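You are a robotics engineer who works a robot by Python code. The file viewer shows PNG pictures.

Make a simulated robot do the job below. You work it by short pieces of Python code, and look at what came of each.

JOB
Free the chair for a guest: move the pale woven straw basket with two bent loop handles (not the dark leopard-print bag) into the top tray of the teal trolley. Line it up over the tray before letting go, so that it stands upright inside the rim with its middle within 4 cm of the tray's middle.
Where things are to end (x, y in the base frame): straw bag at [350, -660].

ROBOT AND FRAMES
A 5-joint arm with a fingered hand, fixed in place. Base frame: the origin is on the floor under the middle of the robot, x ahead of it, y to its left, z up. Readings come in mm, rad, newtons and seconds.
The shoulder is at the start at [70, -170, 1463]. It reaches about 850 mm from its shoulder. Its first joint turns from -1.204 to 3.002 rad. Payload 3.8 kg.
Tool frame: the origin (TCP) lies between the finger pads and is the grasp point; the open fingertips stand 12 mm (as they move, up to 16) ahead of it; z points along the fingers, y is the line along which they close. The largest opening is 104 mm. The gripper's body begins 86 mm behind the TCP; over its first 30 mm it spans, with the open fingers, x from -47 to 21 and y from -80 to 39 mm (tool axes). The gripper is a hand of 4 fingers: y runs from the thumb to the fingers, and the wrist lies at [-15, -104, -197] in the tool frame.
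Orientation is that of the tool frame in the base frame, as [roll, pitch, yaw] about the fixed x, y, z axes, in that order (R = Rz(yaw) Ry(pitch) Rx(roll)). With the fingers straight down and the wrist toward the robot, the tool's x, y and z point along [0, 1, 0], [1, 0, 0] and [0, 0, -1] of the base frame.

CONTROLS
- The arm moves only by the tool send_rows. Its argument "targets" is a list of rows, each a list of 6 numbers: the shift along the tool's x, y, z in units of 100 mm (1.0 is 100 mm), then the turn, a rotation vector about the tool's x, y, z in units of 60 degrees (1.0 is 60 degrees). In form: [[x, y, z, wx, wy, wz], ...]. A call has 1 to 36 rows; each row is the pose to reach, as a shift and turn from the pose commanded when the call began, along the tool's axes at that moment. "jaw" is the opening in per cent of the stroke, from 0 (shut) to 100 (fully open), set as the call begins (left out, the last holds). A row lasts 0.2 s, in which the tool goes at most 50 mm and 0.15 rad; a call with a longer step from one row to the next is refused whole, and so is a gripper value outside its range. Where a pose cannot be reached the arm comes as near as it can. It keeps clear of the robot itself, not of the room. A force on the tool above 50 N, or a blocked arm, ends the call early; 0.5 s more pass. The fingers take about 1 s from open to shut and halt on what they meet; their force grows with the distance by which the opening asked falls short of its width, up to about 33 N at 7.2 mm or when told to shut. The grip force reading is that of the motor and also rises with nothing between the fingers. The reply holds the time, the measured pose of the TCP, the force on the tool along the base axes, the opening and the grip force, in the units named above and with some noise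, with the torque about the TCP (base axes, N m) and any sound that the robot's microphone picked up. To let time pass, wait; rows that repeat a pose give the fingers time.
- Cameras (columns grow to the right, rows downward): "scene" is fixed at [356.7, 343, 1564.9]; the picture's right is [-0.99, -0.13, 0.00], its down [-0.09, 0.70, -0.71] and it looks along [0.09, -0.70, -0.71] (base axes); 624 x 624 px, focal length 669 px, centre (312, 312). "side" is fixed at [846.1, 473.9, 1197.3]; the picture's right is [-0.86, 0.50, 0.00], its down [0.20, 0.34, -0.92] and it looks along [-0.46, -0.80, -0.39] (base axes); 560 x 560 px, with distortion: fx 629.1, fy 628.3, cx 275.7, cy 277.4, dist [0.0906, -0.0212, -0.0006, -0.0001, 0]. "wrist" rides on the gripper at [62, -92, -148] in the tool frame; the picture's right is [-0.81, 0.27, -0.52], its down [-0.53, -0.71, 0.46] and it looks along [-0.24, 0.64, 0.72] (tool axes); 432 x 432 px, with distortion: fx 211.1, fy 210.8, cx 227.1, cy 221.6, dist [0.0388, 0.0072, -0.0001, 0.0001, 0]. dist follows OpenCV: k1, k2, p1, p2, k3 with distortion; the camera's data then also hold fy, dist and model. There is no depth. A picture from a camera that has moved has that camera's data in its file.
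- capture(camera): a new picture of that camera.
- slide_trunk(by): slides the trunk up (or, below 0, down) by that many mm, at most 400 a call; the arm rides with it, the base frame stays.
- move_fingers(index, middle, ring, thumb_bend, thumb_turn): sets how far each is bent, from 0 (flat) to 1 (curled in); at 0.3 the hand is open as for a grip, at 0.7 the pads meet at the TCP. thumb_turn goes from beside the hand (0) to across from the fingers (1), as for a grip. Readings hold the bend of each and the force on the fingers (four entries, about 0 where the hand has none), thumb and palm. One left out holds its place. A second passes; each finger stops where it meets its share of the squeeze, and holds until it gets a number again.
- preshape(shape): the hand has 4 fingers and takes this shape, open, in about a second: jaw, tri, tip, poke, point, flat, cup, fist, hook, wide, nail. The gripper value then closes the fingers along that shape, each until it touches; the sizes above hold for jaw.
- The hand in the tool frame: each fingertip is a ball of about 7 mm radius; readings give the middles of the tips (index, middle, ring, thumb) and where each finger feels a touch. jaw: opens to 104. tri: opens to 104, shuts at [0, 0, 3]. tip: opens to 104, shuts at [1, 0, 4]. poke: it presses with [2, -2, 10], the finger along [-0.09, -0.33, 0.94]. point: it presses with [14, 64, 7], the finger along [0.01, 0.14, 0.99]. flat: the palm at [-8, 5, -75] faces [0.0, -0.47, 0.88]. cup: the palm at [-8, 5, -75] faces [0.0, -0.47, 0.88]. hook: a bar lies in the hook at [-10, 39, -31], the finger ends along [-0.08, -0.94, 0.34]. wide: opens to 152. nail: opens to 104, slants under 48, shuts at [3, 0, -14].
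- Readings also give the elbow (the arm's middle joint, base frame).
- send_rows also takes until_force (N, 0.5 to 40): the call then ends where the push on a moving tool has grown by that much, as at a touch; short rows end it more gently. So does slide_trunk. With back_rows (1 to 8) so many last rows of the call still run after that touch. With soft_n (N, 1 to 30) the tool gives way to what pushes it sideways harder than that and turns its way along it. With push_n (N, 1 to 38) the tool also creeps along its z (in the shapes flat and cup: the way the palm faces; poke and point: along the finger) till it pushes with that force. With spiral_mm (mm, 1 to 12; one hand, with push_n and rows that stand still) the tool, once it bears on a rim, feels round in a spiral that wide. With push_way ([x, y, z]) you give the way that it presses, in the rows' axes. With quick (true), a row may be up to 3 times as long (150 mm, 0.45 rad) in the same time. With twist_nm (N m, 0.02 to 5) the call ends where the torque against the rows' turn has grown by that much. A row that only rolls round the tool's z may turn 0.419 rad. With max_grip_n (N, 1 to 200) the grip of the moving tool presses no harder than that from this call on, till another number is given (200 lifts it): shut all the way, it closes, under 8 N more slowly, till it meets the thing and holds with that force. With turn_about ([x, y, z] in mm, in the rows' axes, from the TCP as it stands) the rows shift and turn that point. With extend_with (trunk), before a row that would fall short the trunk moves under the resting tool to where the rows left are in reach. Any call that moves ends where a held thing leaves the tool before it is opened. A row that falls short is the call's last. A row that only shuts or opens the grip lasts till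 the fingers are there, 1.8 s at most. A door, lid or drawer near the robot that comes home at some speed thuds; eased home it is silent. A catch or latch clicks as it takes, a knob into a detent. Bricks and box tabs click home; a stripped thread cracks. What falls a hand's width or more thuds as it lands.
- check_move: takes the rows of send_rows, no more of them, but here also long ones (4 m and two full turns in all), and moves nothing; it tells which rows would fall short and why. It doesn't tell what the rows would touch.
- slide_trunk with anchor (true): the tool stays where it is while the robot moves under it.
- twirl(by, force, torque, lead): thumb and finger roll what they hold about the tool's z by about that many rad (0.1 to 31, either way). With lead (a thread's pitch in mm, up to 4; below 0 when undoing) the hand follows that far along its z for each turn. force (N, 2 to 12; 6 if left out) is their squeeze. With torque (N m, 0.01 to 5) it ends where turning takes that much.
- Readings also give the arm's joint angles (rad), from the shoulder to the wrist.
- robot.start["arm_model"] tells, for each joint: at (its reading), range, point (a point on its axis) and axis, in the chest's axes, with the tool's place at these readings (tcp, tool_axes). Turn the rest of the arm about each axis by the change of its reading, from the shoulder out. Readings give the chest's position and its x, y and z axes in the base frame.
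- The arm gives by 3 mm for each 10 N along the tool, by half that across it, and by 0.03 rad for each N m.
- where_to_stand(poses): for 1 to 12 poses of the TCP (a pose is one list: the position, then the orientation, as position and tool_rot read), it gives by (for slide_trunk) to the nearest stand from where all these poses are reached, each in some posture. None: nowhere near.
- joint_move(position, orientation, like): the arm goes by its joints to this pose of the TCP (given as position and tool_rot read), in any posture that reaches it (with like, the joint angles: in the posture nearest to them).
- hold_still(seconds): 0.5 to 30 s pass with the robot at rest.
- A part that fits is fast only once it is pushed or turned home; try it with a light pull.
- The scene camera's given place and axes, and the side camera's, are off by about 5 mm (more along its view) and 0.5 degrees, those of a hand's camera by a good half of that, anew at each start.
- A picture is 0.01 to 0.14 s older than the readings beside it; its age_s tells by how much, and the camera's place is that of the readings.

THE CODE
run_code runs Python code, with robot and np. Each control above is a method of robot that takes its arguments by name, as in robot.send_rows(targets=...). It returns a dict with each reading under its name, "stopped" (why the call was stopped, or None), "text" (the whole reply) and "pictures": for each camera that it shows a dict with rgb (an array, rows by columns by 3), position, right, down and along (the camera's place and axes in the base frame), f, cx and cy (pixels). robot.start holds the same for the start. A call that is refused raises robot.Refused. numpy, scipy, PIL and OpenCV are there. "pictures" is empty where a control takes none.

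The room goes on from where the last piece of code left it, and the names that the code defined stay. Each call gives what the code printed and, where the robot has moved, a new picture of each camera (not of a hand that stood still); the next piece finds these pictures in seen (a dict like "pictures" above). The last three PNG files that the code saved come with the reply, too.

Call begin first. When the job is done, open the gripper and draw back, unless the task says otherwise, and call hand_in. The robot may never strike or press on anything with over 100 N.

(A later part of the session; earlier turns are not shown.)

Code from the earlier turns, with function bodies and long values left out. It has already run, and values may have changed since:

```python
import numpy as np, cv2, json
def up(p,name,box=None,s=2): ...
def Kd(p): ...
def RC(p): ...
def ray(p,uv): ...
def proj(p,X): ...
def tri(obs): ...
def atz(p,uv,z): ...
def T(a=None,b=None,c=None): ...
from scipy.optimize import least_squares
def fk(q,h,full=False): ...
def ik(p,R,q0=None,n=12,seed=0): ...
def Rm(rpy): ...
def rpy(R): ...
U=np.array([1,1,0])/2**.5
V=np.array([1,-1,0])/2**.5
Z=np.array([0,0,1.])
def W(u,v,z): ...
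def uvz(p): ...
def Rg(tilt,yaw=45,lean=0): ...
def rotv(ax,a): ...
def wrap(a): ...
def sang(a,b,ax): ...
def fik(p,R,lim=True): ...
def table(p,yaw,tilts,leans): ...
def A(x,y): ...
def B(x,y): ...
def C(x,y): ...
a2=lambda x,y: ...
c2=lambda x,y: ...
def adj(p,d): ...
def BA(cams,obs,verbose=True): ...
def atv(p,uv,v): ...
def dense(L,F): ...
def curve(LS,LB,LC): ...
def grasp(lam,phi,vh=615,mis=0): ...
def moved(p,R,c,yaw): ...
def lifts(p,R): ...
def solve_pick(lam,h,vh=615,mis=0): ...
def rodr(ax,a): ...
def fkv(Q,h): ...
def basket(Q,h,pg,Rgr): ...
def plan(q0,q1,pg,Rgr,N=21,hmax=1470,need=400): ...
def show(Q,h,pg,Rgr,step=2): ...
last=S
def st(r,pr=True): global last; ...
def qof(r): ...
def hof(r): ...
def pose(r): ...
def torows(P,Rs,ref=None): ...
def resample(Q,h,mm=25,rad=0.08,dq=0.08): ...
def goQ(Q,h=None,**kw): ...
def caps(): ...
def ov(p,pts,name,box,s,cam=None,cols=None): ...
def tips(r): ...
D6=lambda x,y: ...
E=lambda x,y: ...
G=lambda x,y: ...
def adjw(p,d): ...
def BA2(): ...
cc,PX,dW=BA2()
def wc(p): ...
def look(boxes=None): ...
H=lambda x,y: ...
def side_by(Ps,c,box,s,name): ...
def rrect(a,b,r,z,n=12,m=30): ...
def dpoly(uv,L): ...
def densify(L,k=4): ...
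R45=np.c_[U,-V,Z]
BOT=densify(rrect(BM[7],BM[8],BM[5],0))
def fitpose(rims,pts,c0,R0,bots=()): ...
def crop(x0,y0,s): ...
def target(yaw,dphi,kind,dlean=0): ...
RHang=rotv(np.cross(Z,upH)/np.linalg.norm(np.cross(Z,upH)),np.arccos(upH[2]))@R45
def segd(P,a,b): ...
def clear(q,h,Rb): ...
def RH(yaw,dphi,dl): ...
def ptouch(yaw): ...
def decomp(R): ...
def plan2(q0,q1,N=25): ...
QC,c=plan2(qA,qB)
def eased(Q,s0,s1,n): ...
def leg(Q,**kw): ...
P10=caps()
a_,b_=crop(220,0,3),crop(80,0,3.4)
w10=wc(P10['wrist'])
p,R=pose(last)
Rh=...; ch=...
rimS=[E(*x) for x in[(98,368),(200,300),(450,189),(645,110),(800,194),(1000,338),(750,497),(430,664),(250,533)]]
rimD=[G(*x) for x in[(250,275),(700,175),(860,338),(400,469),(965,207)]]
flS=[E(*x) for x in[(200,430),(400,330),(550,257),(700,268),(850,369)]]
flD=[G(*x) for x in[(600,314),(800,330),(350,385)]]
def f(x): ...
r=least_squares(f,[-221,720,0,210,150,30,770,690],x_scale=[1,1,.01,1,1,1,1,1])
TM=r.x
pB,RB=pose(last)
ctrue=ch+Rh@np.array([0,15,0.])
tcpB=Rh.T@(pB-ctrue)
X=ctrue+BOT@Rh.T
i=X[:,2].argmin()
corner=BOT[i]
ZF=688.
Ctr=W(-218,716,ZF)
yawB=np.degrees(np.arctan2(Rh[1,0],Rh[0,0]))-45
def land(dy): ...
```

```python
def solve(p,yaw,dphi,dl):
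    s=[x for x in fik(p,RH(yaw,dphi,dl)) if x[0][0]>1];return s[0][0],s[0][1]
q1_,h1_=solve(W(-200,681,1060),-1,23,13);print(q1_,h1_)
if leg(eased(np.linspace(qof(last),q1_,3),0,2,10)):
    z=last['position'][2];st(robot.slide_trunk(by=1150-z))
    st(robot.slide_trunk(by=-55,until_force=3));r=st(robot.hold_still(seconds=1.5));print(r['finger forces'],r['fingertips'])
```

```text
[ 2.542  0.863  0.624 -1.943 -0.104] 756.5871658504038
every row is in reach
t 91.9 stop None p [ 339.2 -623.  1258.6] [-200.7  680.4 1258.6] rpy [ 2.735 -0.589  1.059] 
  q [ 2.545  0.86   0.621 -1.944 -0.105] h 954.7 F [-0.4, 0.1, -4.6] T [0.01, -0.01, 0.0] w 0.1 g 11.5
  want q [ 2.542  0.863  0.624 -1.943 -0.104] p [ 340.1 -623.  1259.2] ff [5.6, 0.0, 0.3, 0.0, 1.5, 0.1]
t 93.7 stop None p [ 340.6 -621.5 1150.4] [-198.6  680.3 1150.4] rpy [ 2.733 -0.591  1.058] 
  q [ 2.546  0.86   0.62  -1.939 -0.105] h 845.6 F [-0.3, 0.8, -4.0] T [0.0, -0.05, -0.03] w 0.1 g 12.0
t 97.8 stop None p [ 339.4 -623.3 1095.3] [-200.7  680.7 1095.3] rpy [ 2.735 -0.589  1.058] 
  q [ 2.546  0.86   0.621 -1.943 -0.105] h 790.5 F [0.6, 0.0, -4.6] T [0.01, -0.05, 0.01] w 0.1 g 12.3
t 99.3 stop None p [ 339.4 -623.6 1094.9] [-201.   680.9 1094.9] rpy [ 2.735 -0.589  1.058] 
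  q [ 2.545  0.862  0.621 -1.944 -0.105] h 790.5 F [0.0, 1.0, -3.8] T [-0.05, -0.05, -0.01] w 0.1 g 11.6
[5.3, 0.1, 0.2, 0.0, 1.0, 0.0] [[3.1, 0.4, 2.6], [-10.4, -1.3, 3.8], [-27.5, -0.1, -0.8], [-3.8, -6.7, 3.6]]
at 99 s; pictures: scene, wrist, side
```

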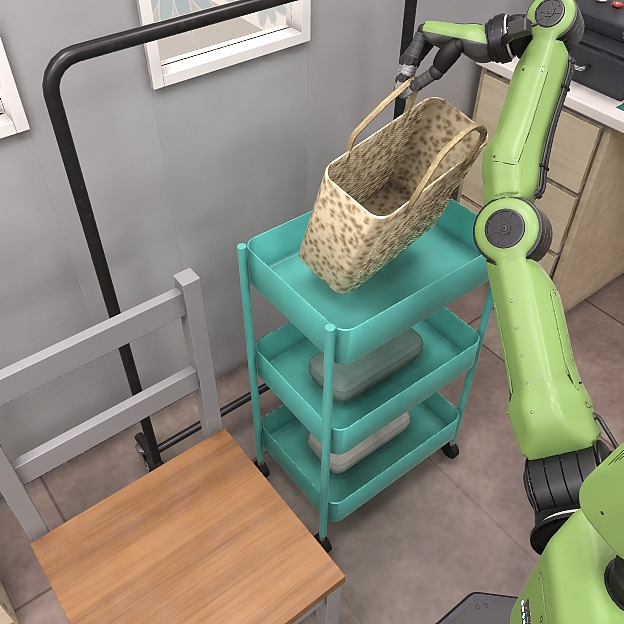

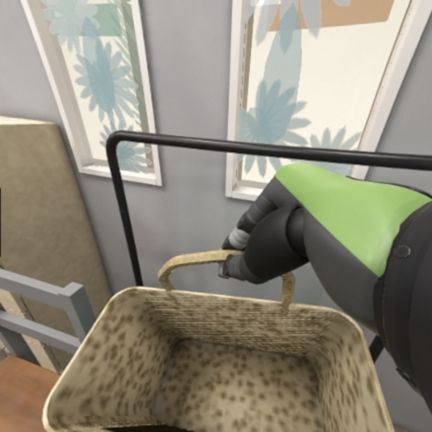

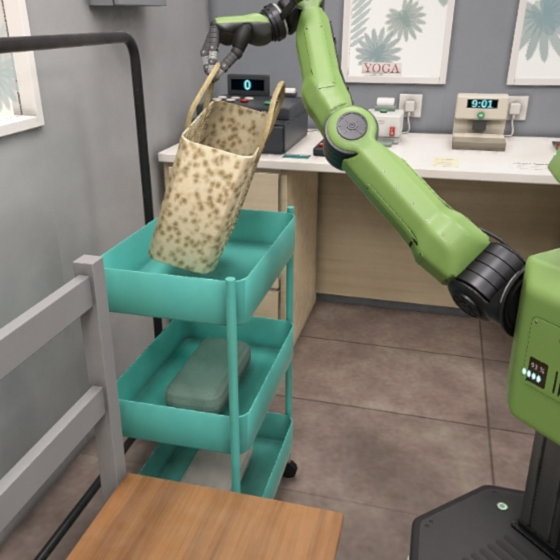

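```python
st(robot.slide_trunk(by=-25,until_force=3))
for i in range(6):
    r=robot.slide_trunk(by=-4);r=st(robot.hold_still(seconds=0.8),False)
    print(round(r['position'][2],1),r['mean force'],r['finger forces'])
    if r['mean force'][2]>-3.5: break
st(last)
```

```text
t 101.3 stop None p [ 340.5 -622.7 1071. ] [-199.5  681.1 1071. ] rpy [ 2.735 -0.589  1.058] 
  q [ 2.545  0.86   0.621 -1.943 -0.105] h 766.2 F [0.2, -0.7, -4.5] T [-0.01, -0.06, -0.02] w 0.1 g 11.2
1067.6 [0.05, 0.02, -4.65] [5.1, 0.1, 0.1, 0.0, 0.7, 0.1]
1061.4 [-0.12, -0.19, -4.1] [8.7, 0.0, 0.0, 0.0, 26.6, 0.0]
1058.4 [-0.17, 0.03, -4.37] [7.6, 0.0, 0.1, 0.0, 1.2, 0.0]
1054.7 [0.16, 0.03, -4.36] [3.8, 0.0, 1.0, 0.0, 20.4, 0.0]
1051.5 [0.15, 0.07, -4.47] [3.3, 0.1, 0.7, 0.0, 19.9, 0.0]
1046.7 [0.03, 0.24, -4.33] [4.5, 0.0, 0.7, 0.1, 24.4, 0.0]
t 110.8 stop None p [ 339.4 -623.1 1046.7] [-200.6  680.6 1046.7] rpy [ 2.735 -0.588  1.057] 
  q [ 2.545  0.862  0.62  -1.941 -0.106] h 743.0 F [-0.2, 0.0, -4.7] T [-0.03, -0.08, 0.02] w 0.1 g 11.7
at 111 s; pictures: scene, wrist, side
```

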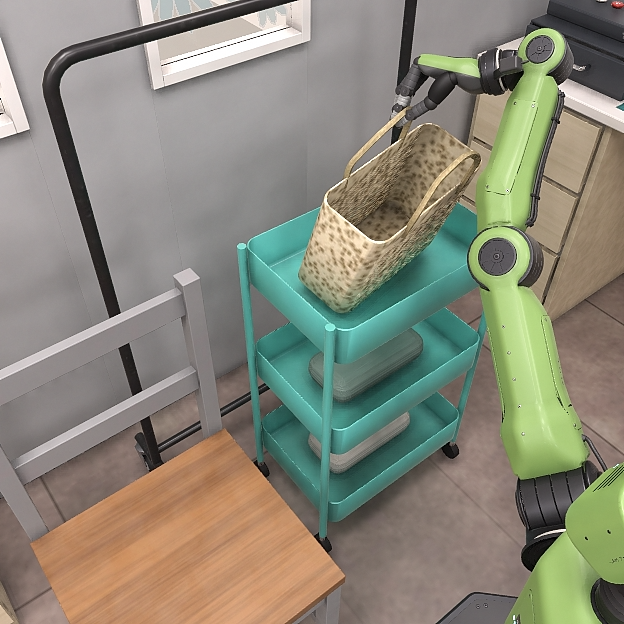

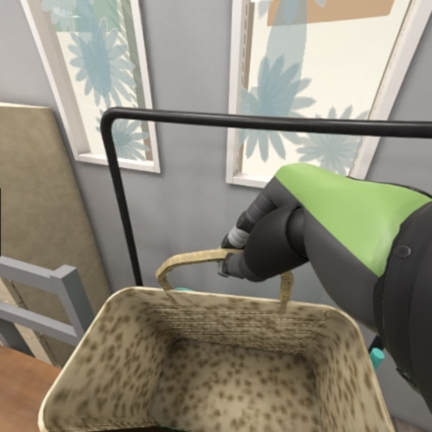

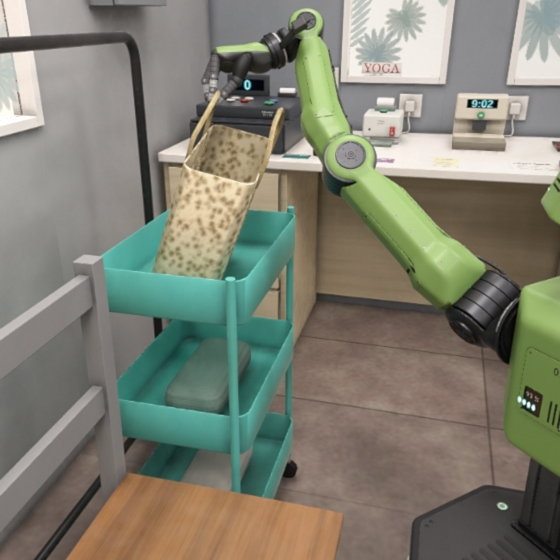

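```python
P11=dict(seen);up(P11['scene'],'a.png',(260,80,510,350),4.2);up(P11['side'],'b.png',(110,60,330,310),4.4);up(P11['wrist'],'c.png',(20,220,420,432),2.8)
```

```text
at 111 s; pictures: a.png, b.png, c.png
```

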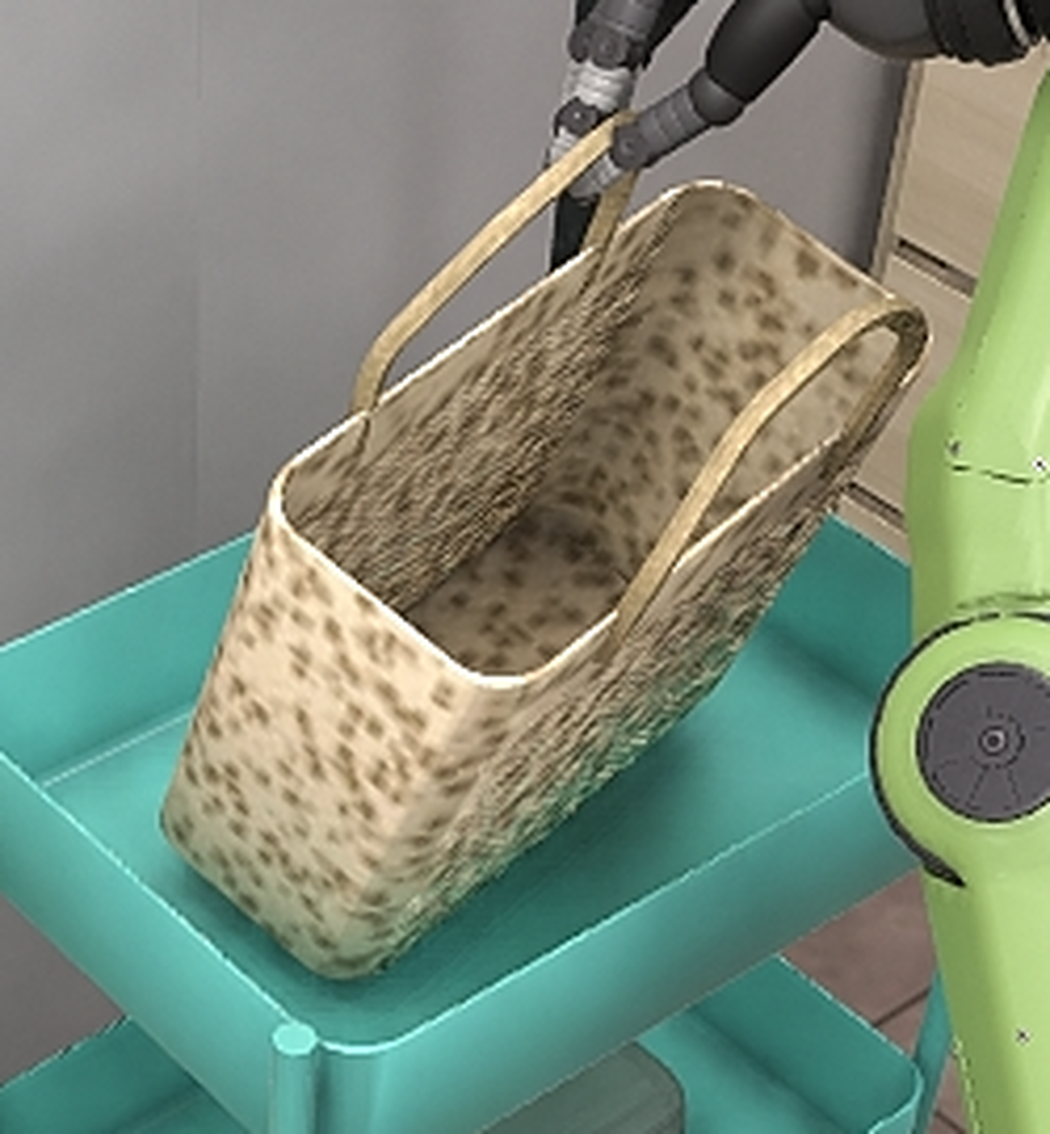

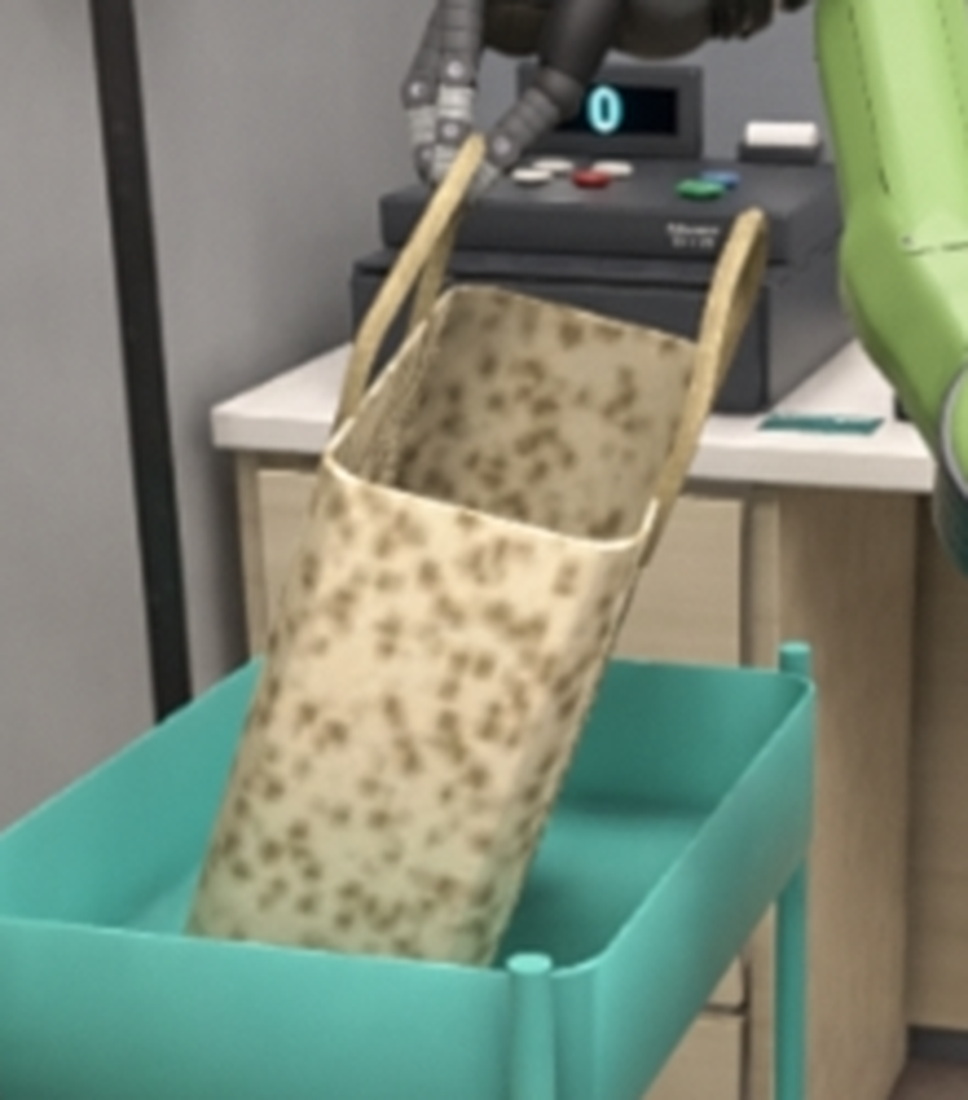

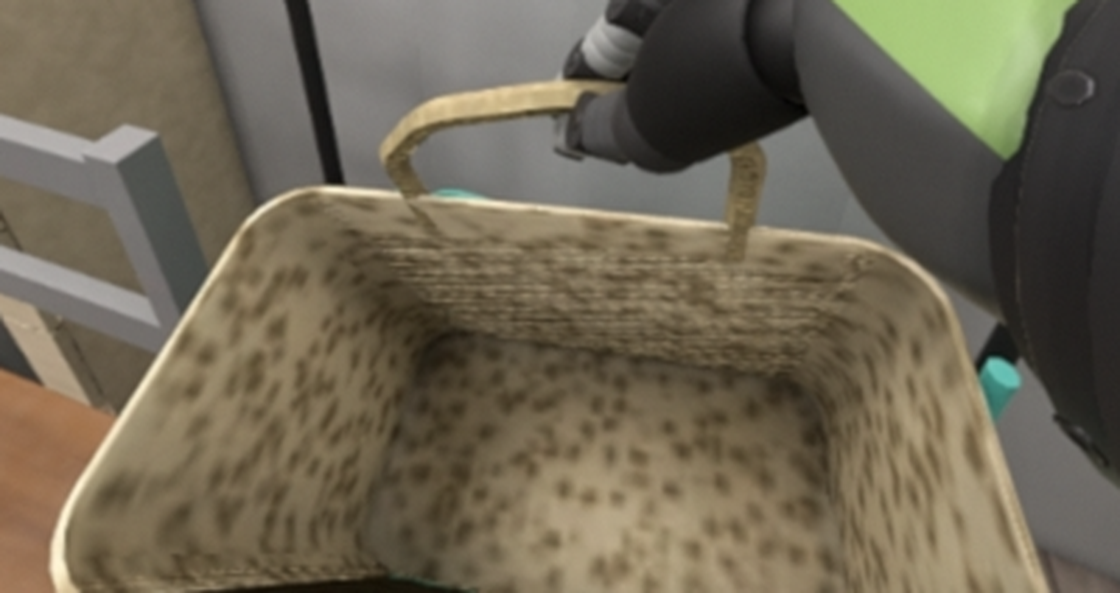

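```python
a_,b_,c_=crop(260,80,4.2),crop(110,60,4.4),crop(20,220,2.8);w11=wc(P11['wrist']);p,R=pose(last)
ch,Rh=fitpose([(cc['sc'],[a_(*x) for x in[(276,495),(310,451),(470,337),(712,183),(820,246),(760,498),(560,661),(495,683),(380,605)]]),
 (cc['sd'],[b_(*x) for x in[(329,458),(390,368),(470,287),(600,318),(612,547),(480,513)]]),
 (w11,[c_(*x) for x in[(57,555),(160,360),(315,189),(600,211),(850,242),(945,305),(1000,455)]])],
 [(cc['sc'],'nR',a_(838,472)),(cc['sc'],'nL',a_(613,662)),(cc['sc'],'fL',a_(362,452)),(w11,'fL',c_(437,238)),(w11,'fR',c_(735,258))],
 p-Rh@tcpB,Rh,[(cc['sc'],[a_(230,897),a_(335,978),a_(500,872),a_(650,748)])])
for s in(.85,):
    X=ch+(BOT*[1,s,1])@Rh.T;print('bottom',(X@U).min().round(),(X@U).max().round(),(X@V).min().round(),(X@V).max().round(),X[:,2].min().round(),X[:,2].max().round())
print('TCP in basket',Rh.T@(p-ch),'pitch',np.degrees(np.arcsin(Rh[2,0])))
```

```text
bottom centre [-213.9  717.9  713.9] up [ 0.056 -0.279  0.959] yaw 8.4 squash 0.81 err 7.0
bottom -359.0 -68.0 638.0 798.0 684.0 744.0
TCP in basket [-14.801 -55.333 330.17 ] pitch -5.740614000070333
at 111 s; pictures: none, as the robot has not moved
```

```python
r=st(robot.send_rows(targets=[[0]*6]*6,jaw=0,max_grip_n=8));print(r['mean force'],r['finger forces'],r['fingertips'])
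for i in range(2):
    r=robot.slide_trunk(by=-4);r=st(robot.hold_still(seconds=1),False)
    print(round(r['position'][2],1),r['mean force'],r['finger forces'],r['touch'])
    if r['mean force'][2]>-3.5: break
P12=caps();side_by([P11,P12],'scene',(270,80,500,340),3,'a.png');side_by([P11,P12],'side',(120,60,320,310),3.2,'b.png')
```

```text
t 112.1 stop None p [ 339.4 -623.  1046.7] [-200.5  680.5 1046.7] rpy [ 2.735 -0.588  1.057] 
  q [ 2.545  0.862  0.62  -1.941 -0.106] h 743.0 F [0.4, -0.2, -4.4] T [-0.01, -0.06, -0.01] w 0.1 g 7.7
[-0.09, 0.03, -4.44] [3.2, 0.0, 0.4, 0.0, 17.4, 0.1] [[6.2, -0.5, 2.7], [-10.4, -1.3, 3.8], [-26.9, 0.7, -0.1], [-1.8, -7.2, 3.1]]
1041.2 [-0.24, -0.16, -3.99] [3.2, 0.1, 0.5, 0.0, 17.3, 0.0] [[6.3, -0.3, -11.6], None, [-30.5, 9.3, -15.1], [-1.2, -6.1, -2.9]]
1037.8 [0.28, 0.03, -4.33] [2.9, 0.1, 0.5, 0.2, 16.8, 0.0] [[5.7, -1.4, -12.6], None, [-31.0, 8.3, -14.9], [-1.6, -5.4, -3.5]]
at 116 s; pictures: scene, wrist, side, a.png, b.png
```

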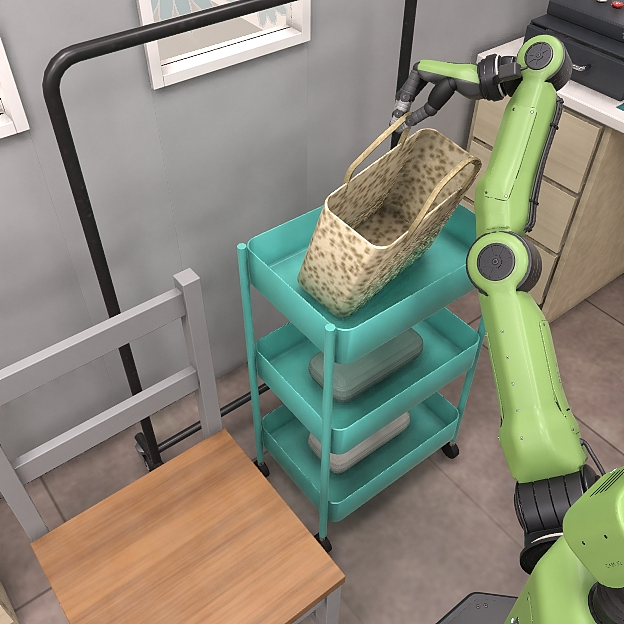

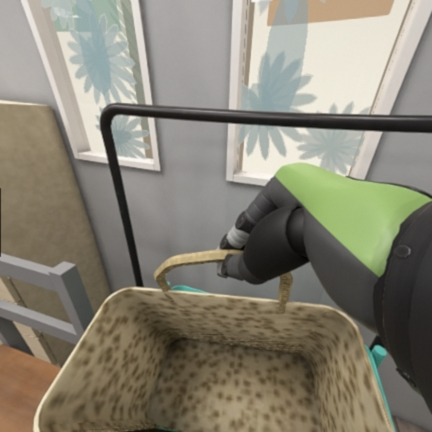

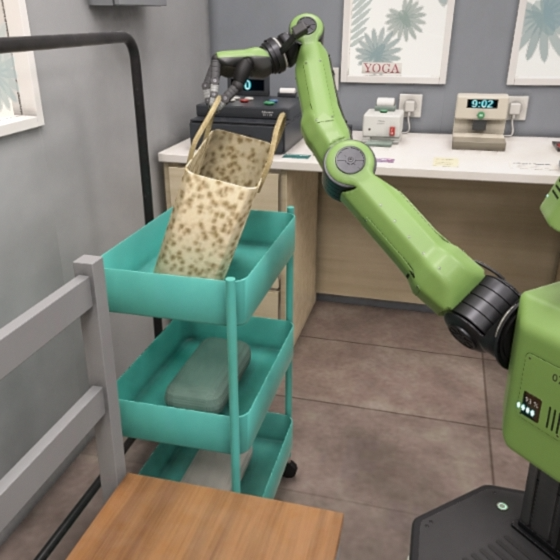

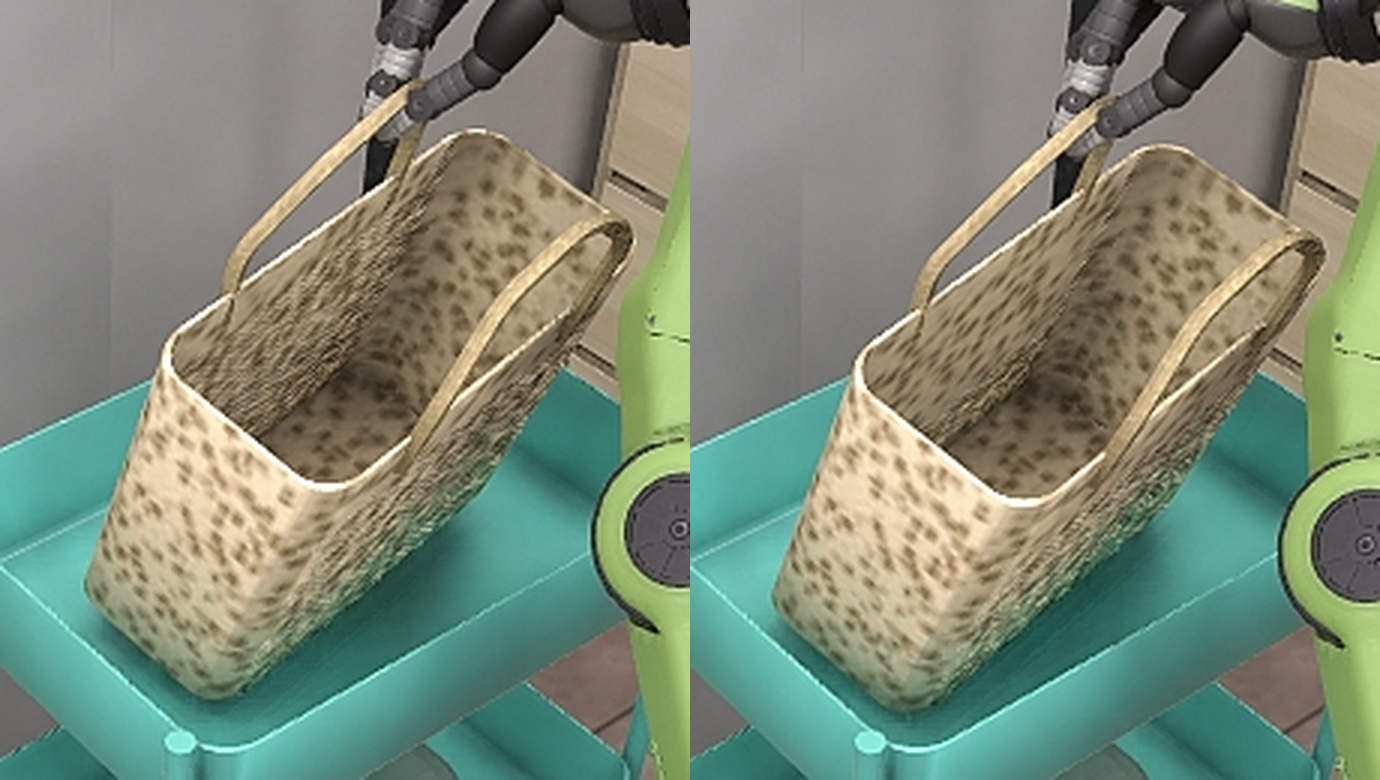

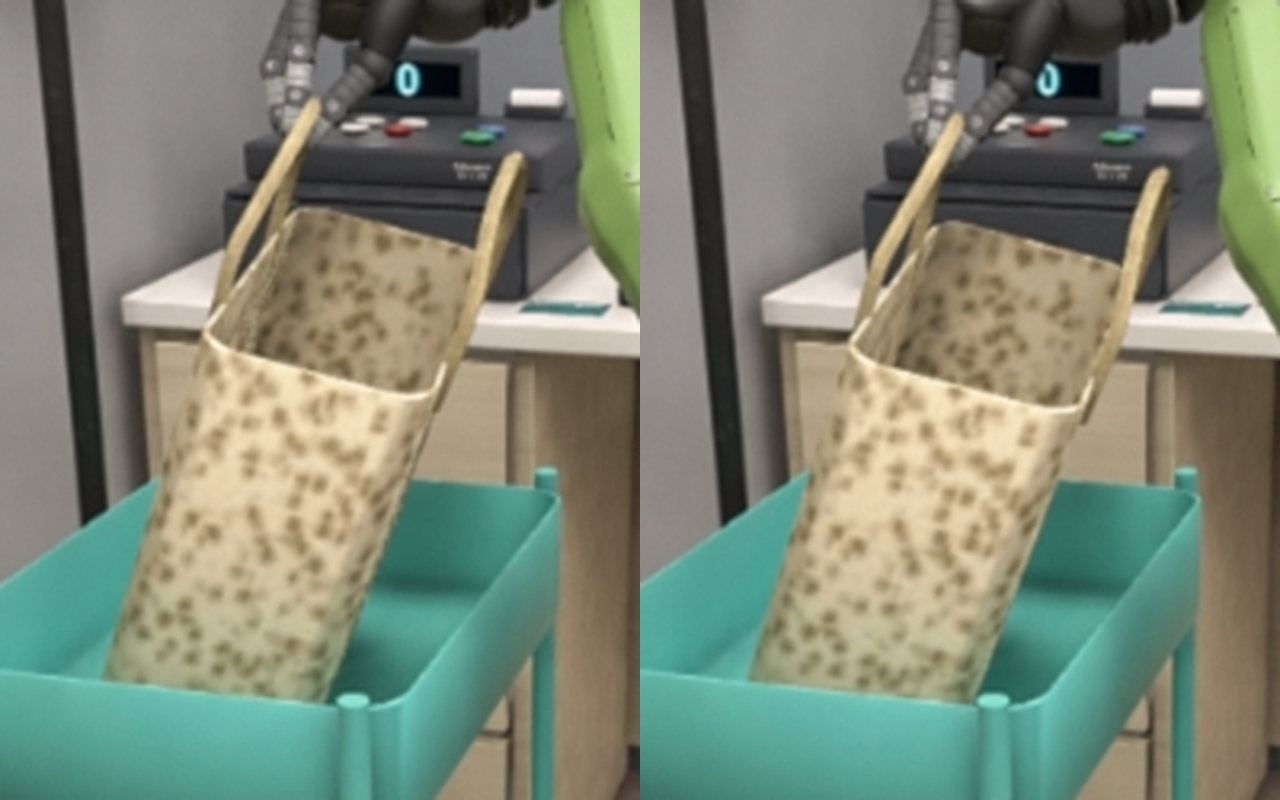

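```python
for i in range(3):
    r=robot.slide_trunk(by=-4);r=st(robot.hold_still(seconds=1.2),False)
    print(round(r['position'][2],1),r['mean force'],r['finger forces'],r['touch'])
    if r['mean force'][2]>-3.3: break
P13=caps();side_by([P12,P13],'scene',(270,80,500,340),3,'a.png');side_by([P12,P13],'wrist',(20,220,420,432),1.9,'b.png')
```

```text
1033.3 [-0.22, -0.38, -3.18] [3.5, 0.0, 0.3, 0.0, 16.6, 0.0] [[5.7, -0.6, -11.7], None, [-31.4, 9.1, -14.4], [-1.1, -5.6, -2.8]]
at 118 s; pictures: scene, wrist, side, a.png, b.png
```

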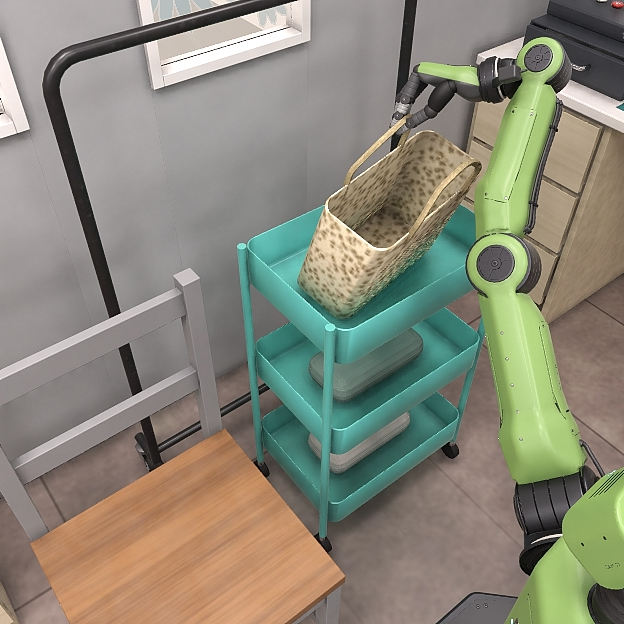

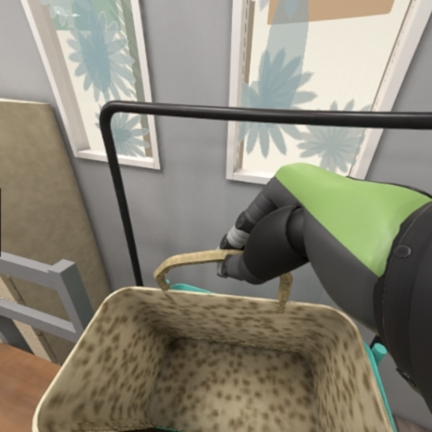

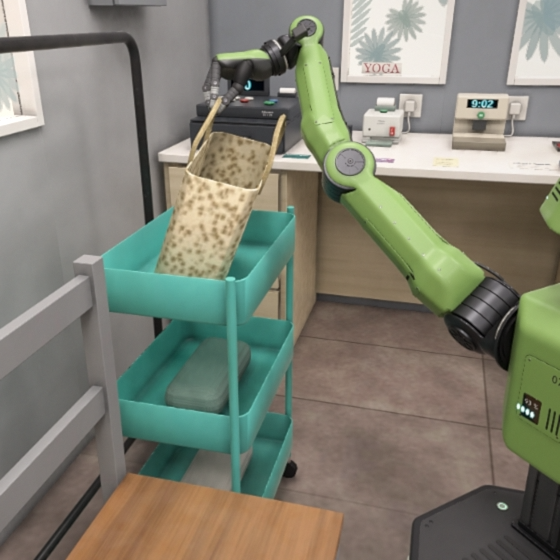

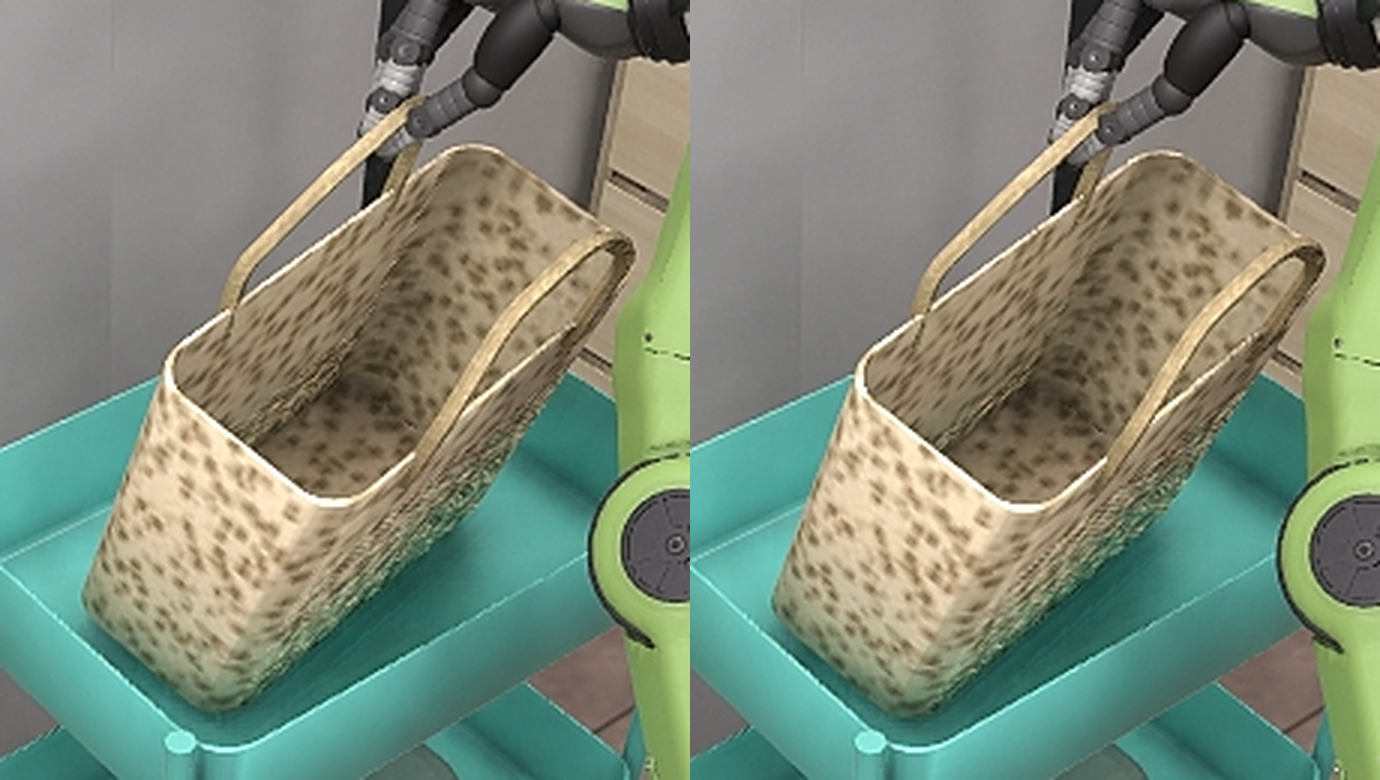

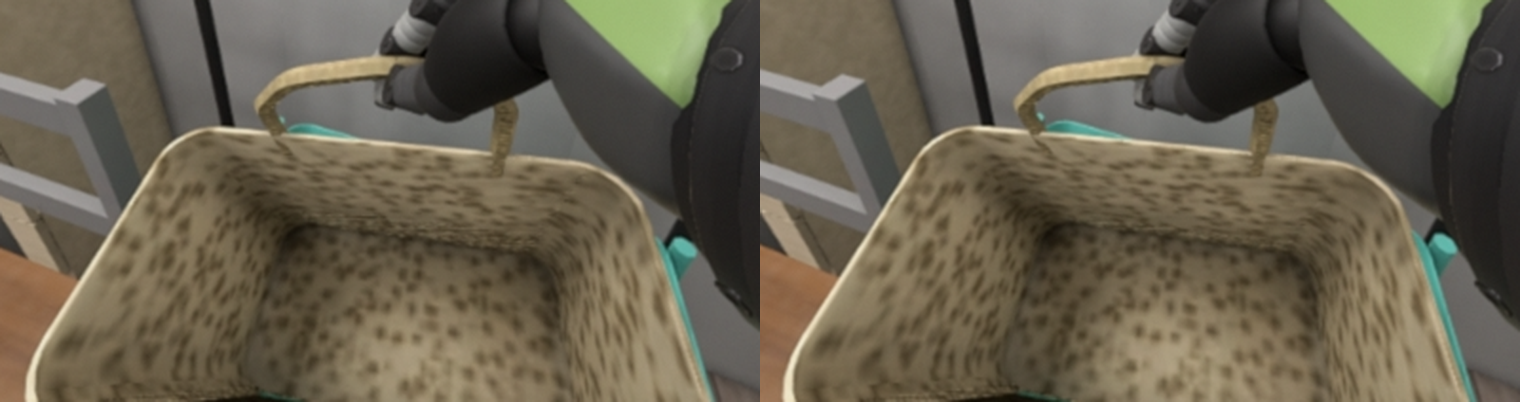

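```python
arc=np.array([(-200.5,680.5,1033),(-218,690,1024),(-230,709,1017),(-230,730,1012),(-228,752,1006),(-225,774,999),(-222,793,993)],float)
ori=np.array([(-1,23,13),(-1,23,12),(-1,22,10),(-1,22,8),(-1,21,6),(-1,21,4),(-1,20,2)],float)
QH=[solve(W(*a),*o) for a,o in zip(arc,ori)]
for (q,h),a in zip(QH,arc): print(a,q.round(2),round(h))
print(hof(last),decomp(pose(last)[1]))
t=np.linspace(0,6,25)[1:]
Pp=[W(*[np.interp(s,range(7),arc[:,k]) for k in range(3)]) for s in t];Rr=[RH(*[np.interp(s,range(7),ori[:,k]) for k in range(3)]) for s in t]
print(robot.check_move(targets=torows(Pp,Rr))['text'])
print(robot.check_move(targets=torows(Pp[:8],Rr[:8]))['text'])
```

```text
[-200.5  680.5 1033. ] [ 2.54  0.86  0.63 -1.94 -0.1 ] 730
[-218.  690. 1024.] [ 2.54  0.9   0.61 -1.92 -0.15] 739
[-230.  709. 1017.] [ 2.5   0.95  0.58 -1.88 -0.2 ] 760
[-230.  730. 1012.] [ 2.47  0.96  0.54 -1.81 -0.22] 772
[-228.  752. 1006.] [ 2.43  0.98  0.48 -1.75 -0.24] 789
[-225.  774.  999.] [ 2.4   0.99  0.43 -1.66 -0.26] 802
[-222.  793.  993.] [ 2.36  1.    0.37 -1.59 -0.27] 821
730.4 (array(-0.814), np.float64(22.9559045736755), np.float64(13.069028403007994))
would fall short: row 2, 3, 4, 5, 6, 7, 8, 9, 10, 11, 12, 13, 14, 15, 16, 17, 18, 19, 20, 21, 22, 23, 24 (row 2: the arm is stretched; short by 6.0 mm and 0.0 rad; no clear posture reaches the last pose from here; with extend_with the robot looks for a place from which the rows are in reach)
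fingertips at the last pose, as now bent (base frame): [[408.0, -714.0, 994.0], [398.0, -725.0, 986.0], [390.0, -740.0, 984.0], [399.0, -715.0, 989.0]]
would fall short: row 2, 3, 4, 5, 6, 7, 8 (row 2: the arm is stretched; short by 6.0 mm and 0.0 rad; no clear posture reaches the last pose from here; with extend_with the robot looks for a place from which the rows are in reach)
fingertips at the last pose, as now bent (base frame): [[343.0, -660.0, 1018.0], [335.0, -671.0, 1008.0], [328.0, -686.0, 1004.0], [335.0, -661.0, 1012.0]]
at 118 s; pictures: scene, wrist, side
```

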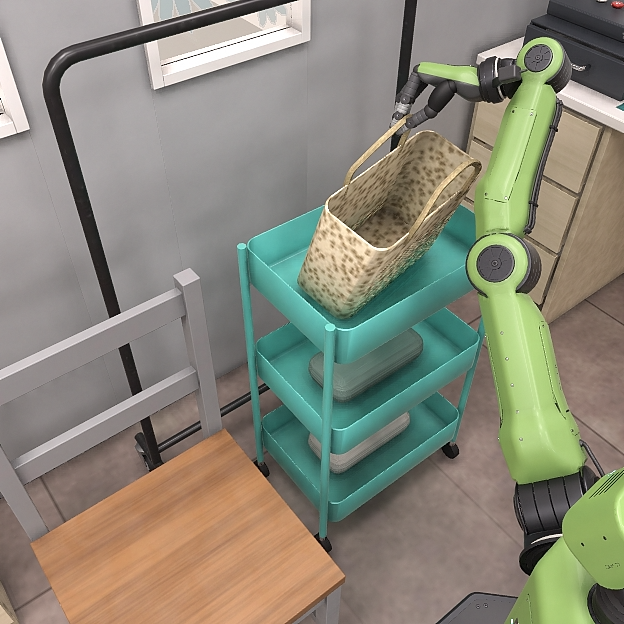

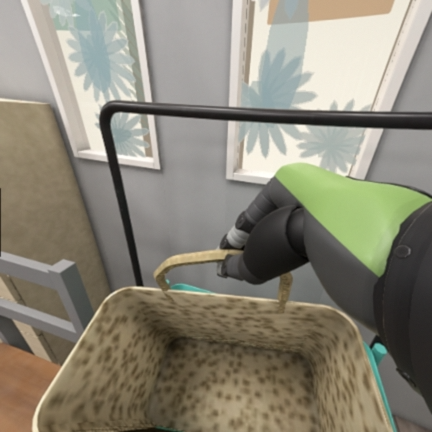

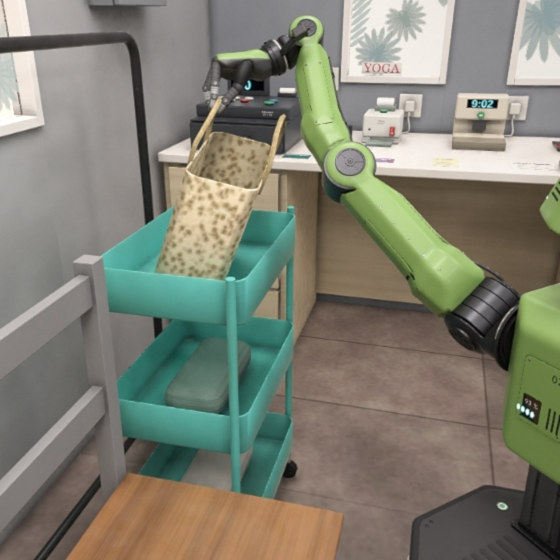

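```python
def step(s):
    a=[np.interp(s,range(len(arc)),arc[:,k]) for k in range(3)];o=[np.interp(s,range(len(arc)),ori[:,k]) for k in range(3)]
    q,h=solve(W(*a),*o)
    p,R,_=fkv(eased(np.linspace(qof(last),q,3),0,2,4),hof(last))
    r=st(robot.send_rows(targets=torows(p,R)),False)
    if r['stopped']: print(r['text']);return False
    z1=r['position'][2];F1=r['wrist_force']
    dz=a[2]-z1
    if abs(dz)>1.5: r=st(robot.slide_trunk(by=float(dz)),False)
    r=st(robot.hold_still(seconds=0.6),False)
    print(s,uvz(np.array(r['position'])),'dip z',z1,F1,'F',r['mean force'],'h',r['chest position'][2],r['finger forces'][:5])
    return np.abs(r['mean force']).max()<8
for s in (0.5,1,1.5,2):
    if not step(s): break
```

```text
0.5 [-209.   684.8 1028.6] dip z 1024.7 [-0.5, -0.1, -1.9] F [-0.32, -0.68, -3.32] h 732.5 [4.4, 0.0, 0.7, 0.0, 16.2]
1 [-218.9  689.7 1025.7] dip z 1018.5 [-0.1, 0.1, -1.8] F [0.1, -0.23, -2.85] h 739.8 [4.6, 0.0, 0.7, 0.0, 16.1]
1.5 [-223.4  698.5 1018.7] dip z 1012.5 [-0.4, 0.7, 1.9] F [-1.6, -2.62, 3.9] h 747.3 [8.5, 0.0, 1.3, 0.0, 6.1]
2 [-228.8  708.4 1013.8] dip z 1007.9 [0.5, 0.6, 7.9] F [0.86, 1.23, 1.82] h 757.7 [6.6, 0.2, 0.2, 0.1, 6.3]
at 128 s; pictures: scene, wrist, side
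```

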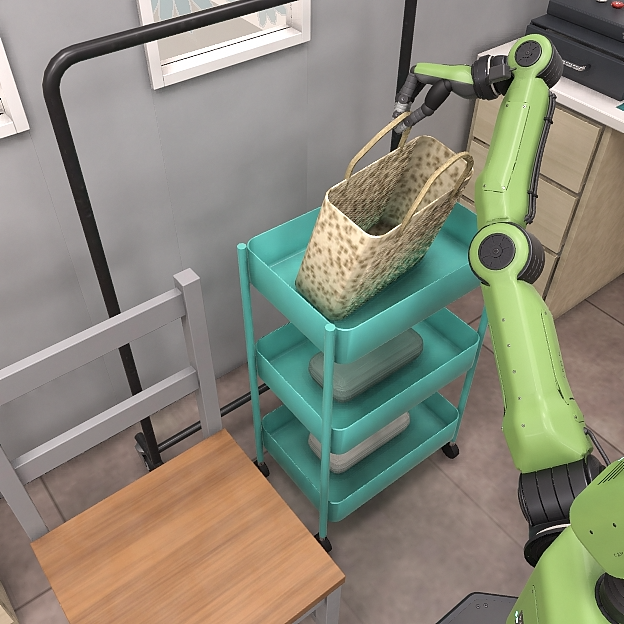

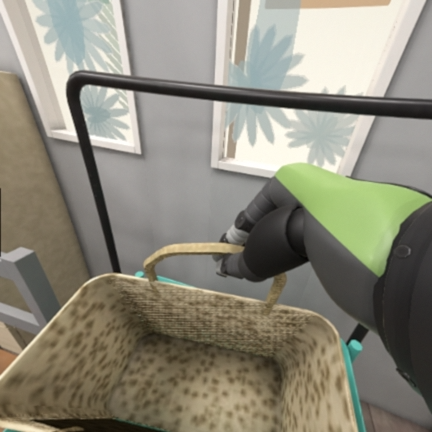

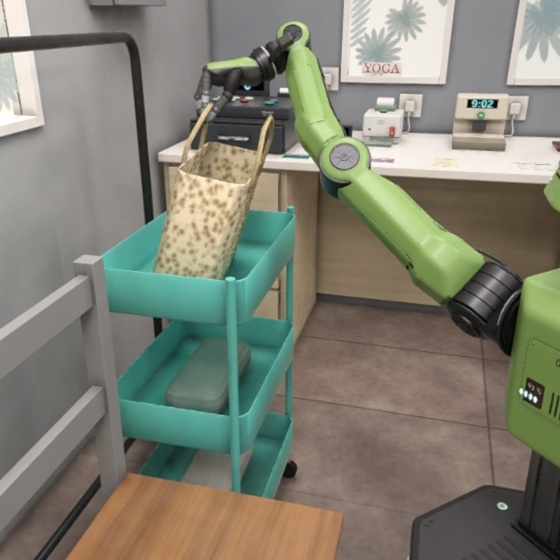

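```python
P14=dict(seen);up(P14['scene'],'a.png',(260,80,510,350),4.2);up(P14['side'],'b.png',(110,60,330,310),4.4)
```

```text
at 128 s; pictures: a.png, b.png
```

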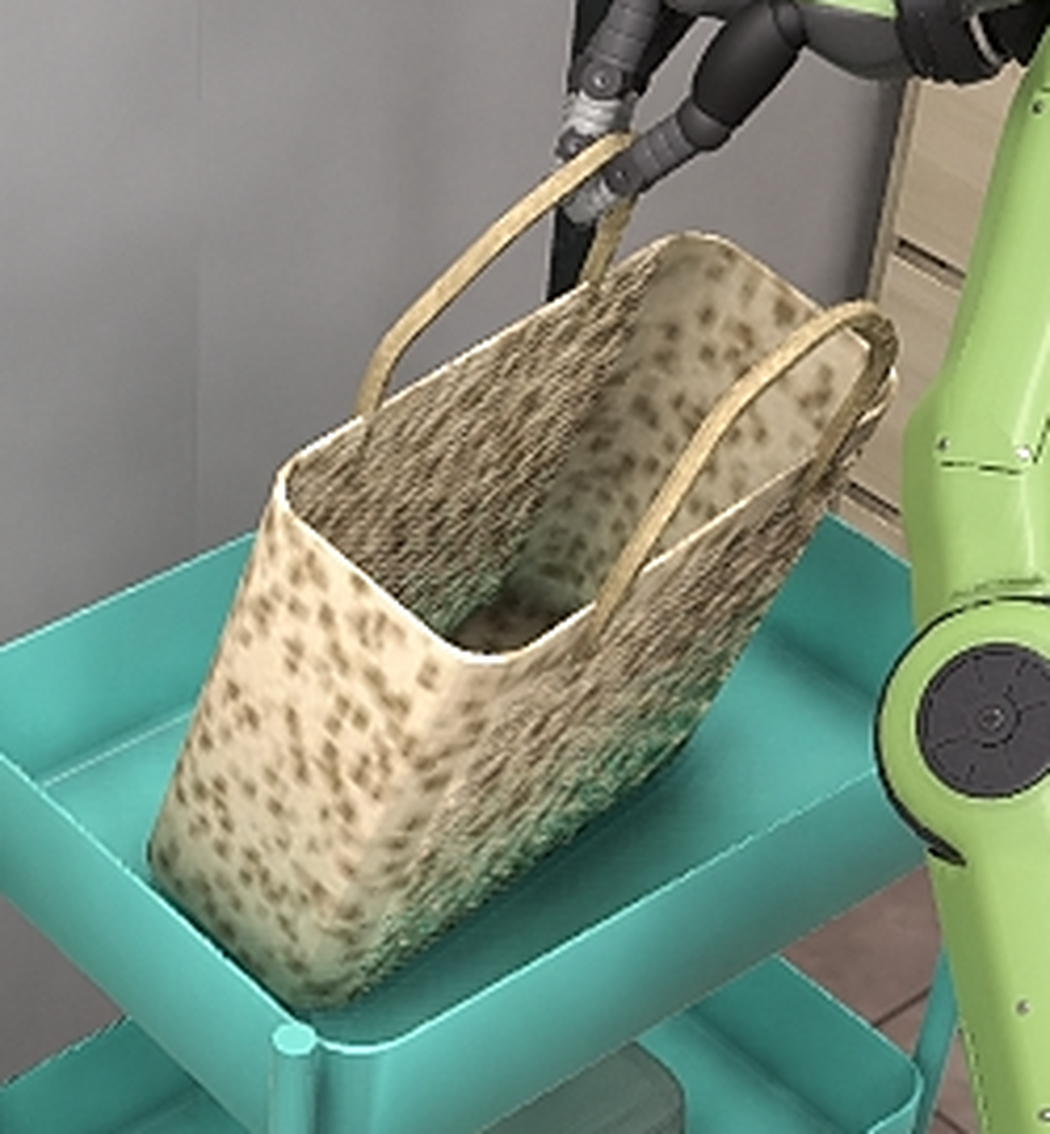

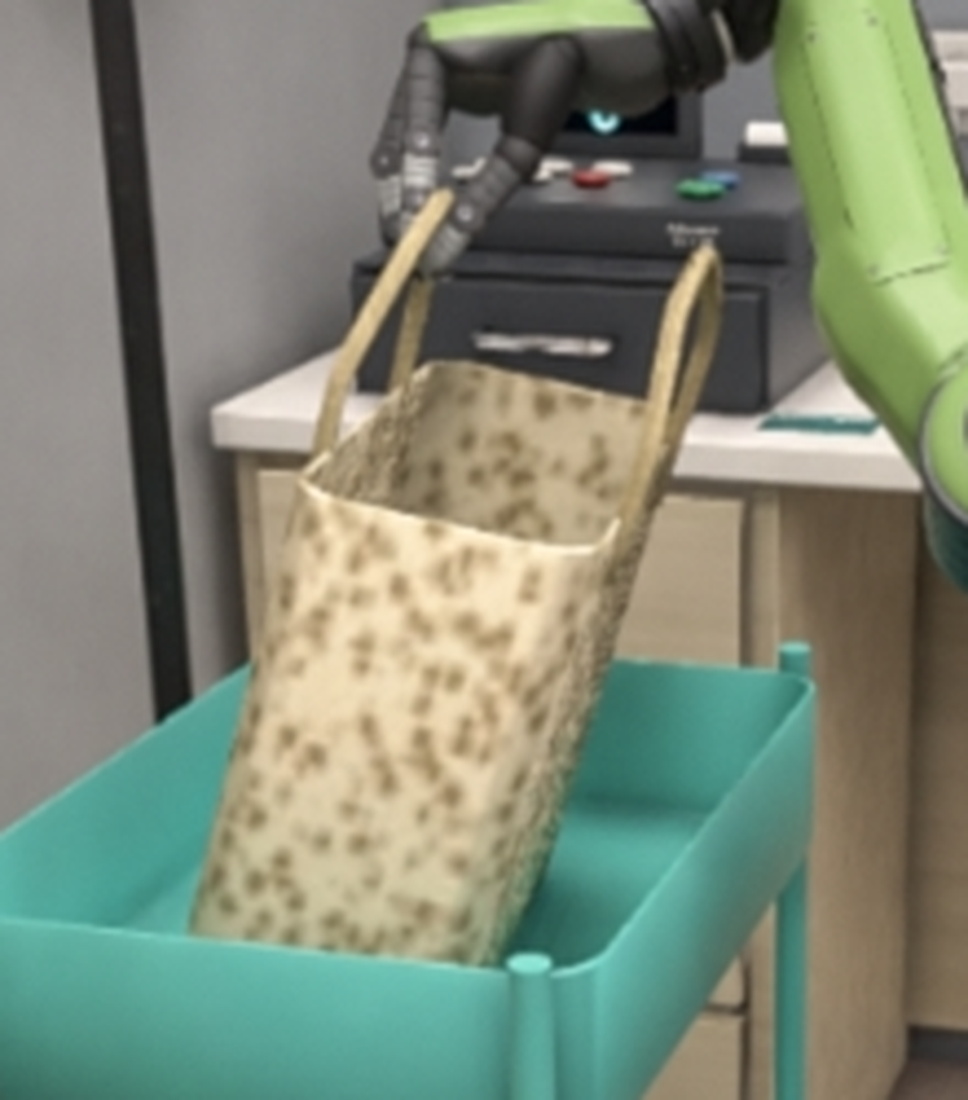

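```python
a_,b_=crop(260,80,4.2),crop(110,60,4.4);w14=wc(P14['wrist']);p,R=pose(last)
ch,Rh=fitpose([(cc['sc'],[a_(*x) for x in[(281,485),(315,443),(470,354),(697,234),(780,277),(740,508),(550,636),(485,659),(370,581)]]),
 (cc['sd'],[b_(*x) for x in[(303,484),(370,414),(445,362),(560,387),(570,549),(440,524)]]),
 (w14,[np.array(x)-.5 for x in[(105,273),(215,293),(310,311),(340,335),(352,390),(40,331)]])],
 [(cc['sc'],'nR',a_(800,507)),(cc['sc'],'nL',a_(590,646)),(cc['sc'],'fL',a_(363,455))],
 p-Rh@tcpB,Rh,[(cc['sc'],[a_(310,1008),a_(500,890),a_(640,785)])])
print('TCP in basket',Rh.T@(p-ch),'pitch',np.degrees(np.arcsin(Rh[2,0])),'roll',np.degrees(np.arcsin(Rh[2,1])))
X=ch+(BOT*[1,.8,1])@Rh.T;print('bottom',(X@U).min().round(),(X@U).max().round(),(X@V).min().round(),(X@V).max().round(),X[:,2].min().round(),X[:,2].max().round())
```

```text
bottom centre [-205.   739.1  691.4] up [-0.043 -0.287  0.957] yaw 7.9 squash 0.76 err 4.1
TCP in basket [-18.072 -61.233 318.414] pitch 0.22630574616131596 roll -16.843724791718913
bottom -349.0 -61.0 664.0 815.0 673.0 710.0
at 128 s; pictures: none, as the robot has not moved
```

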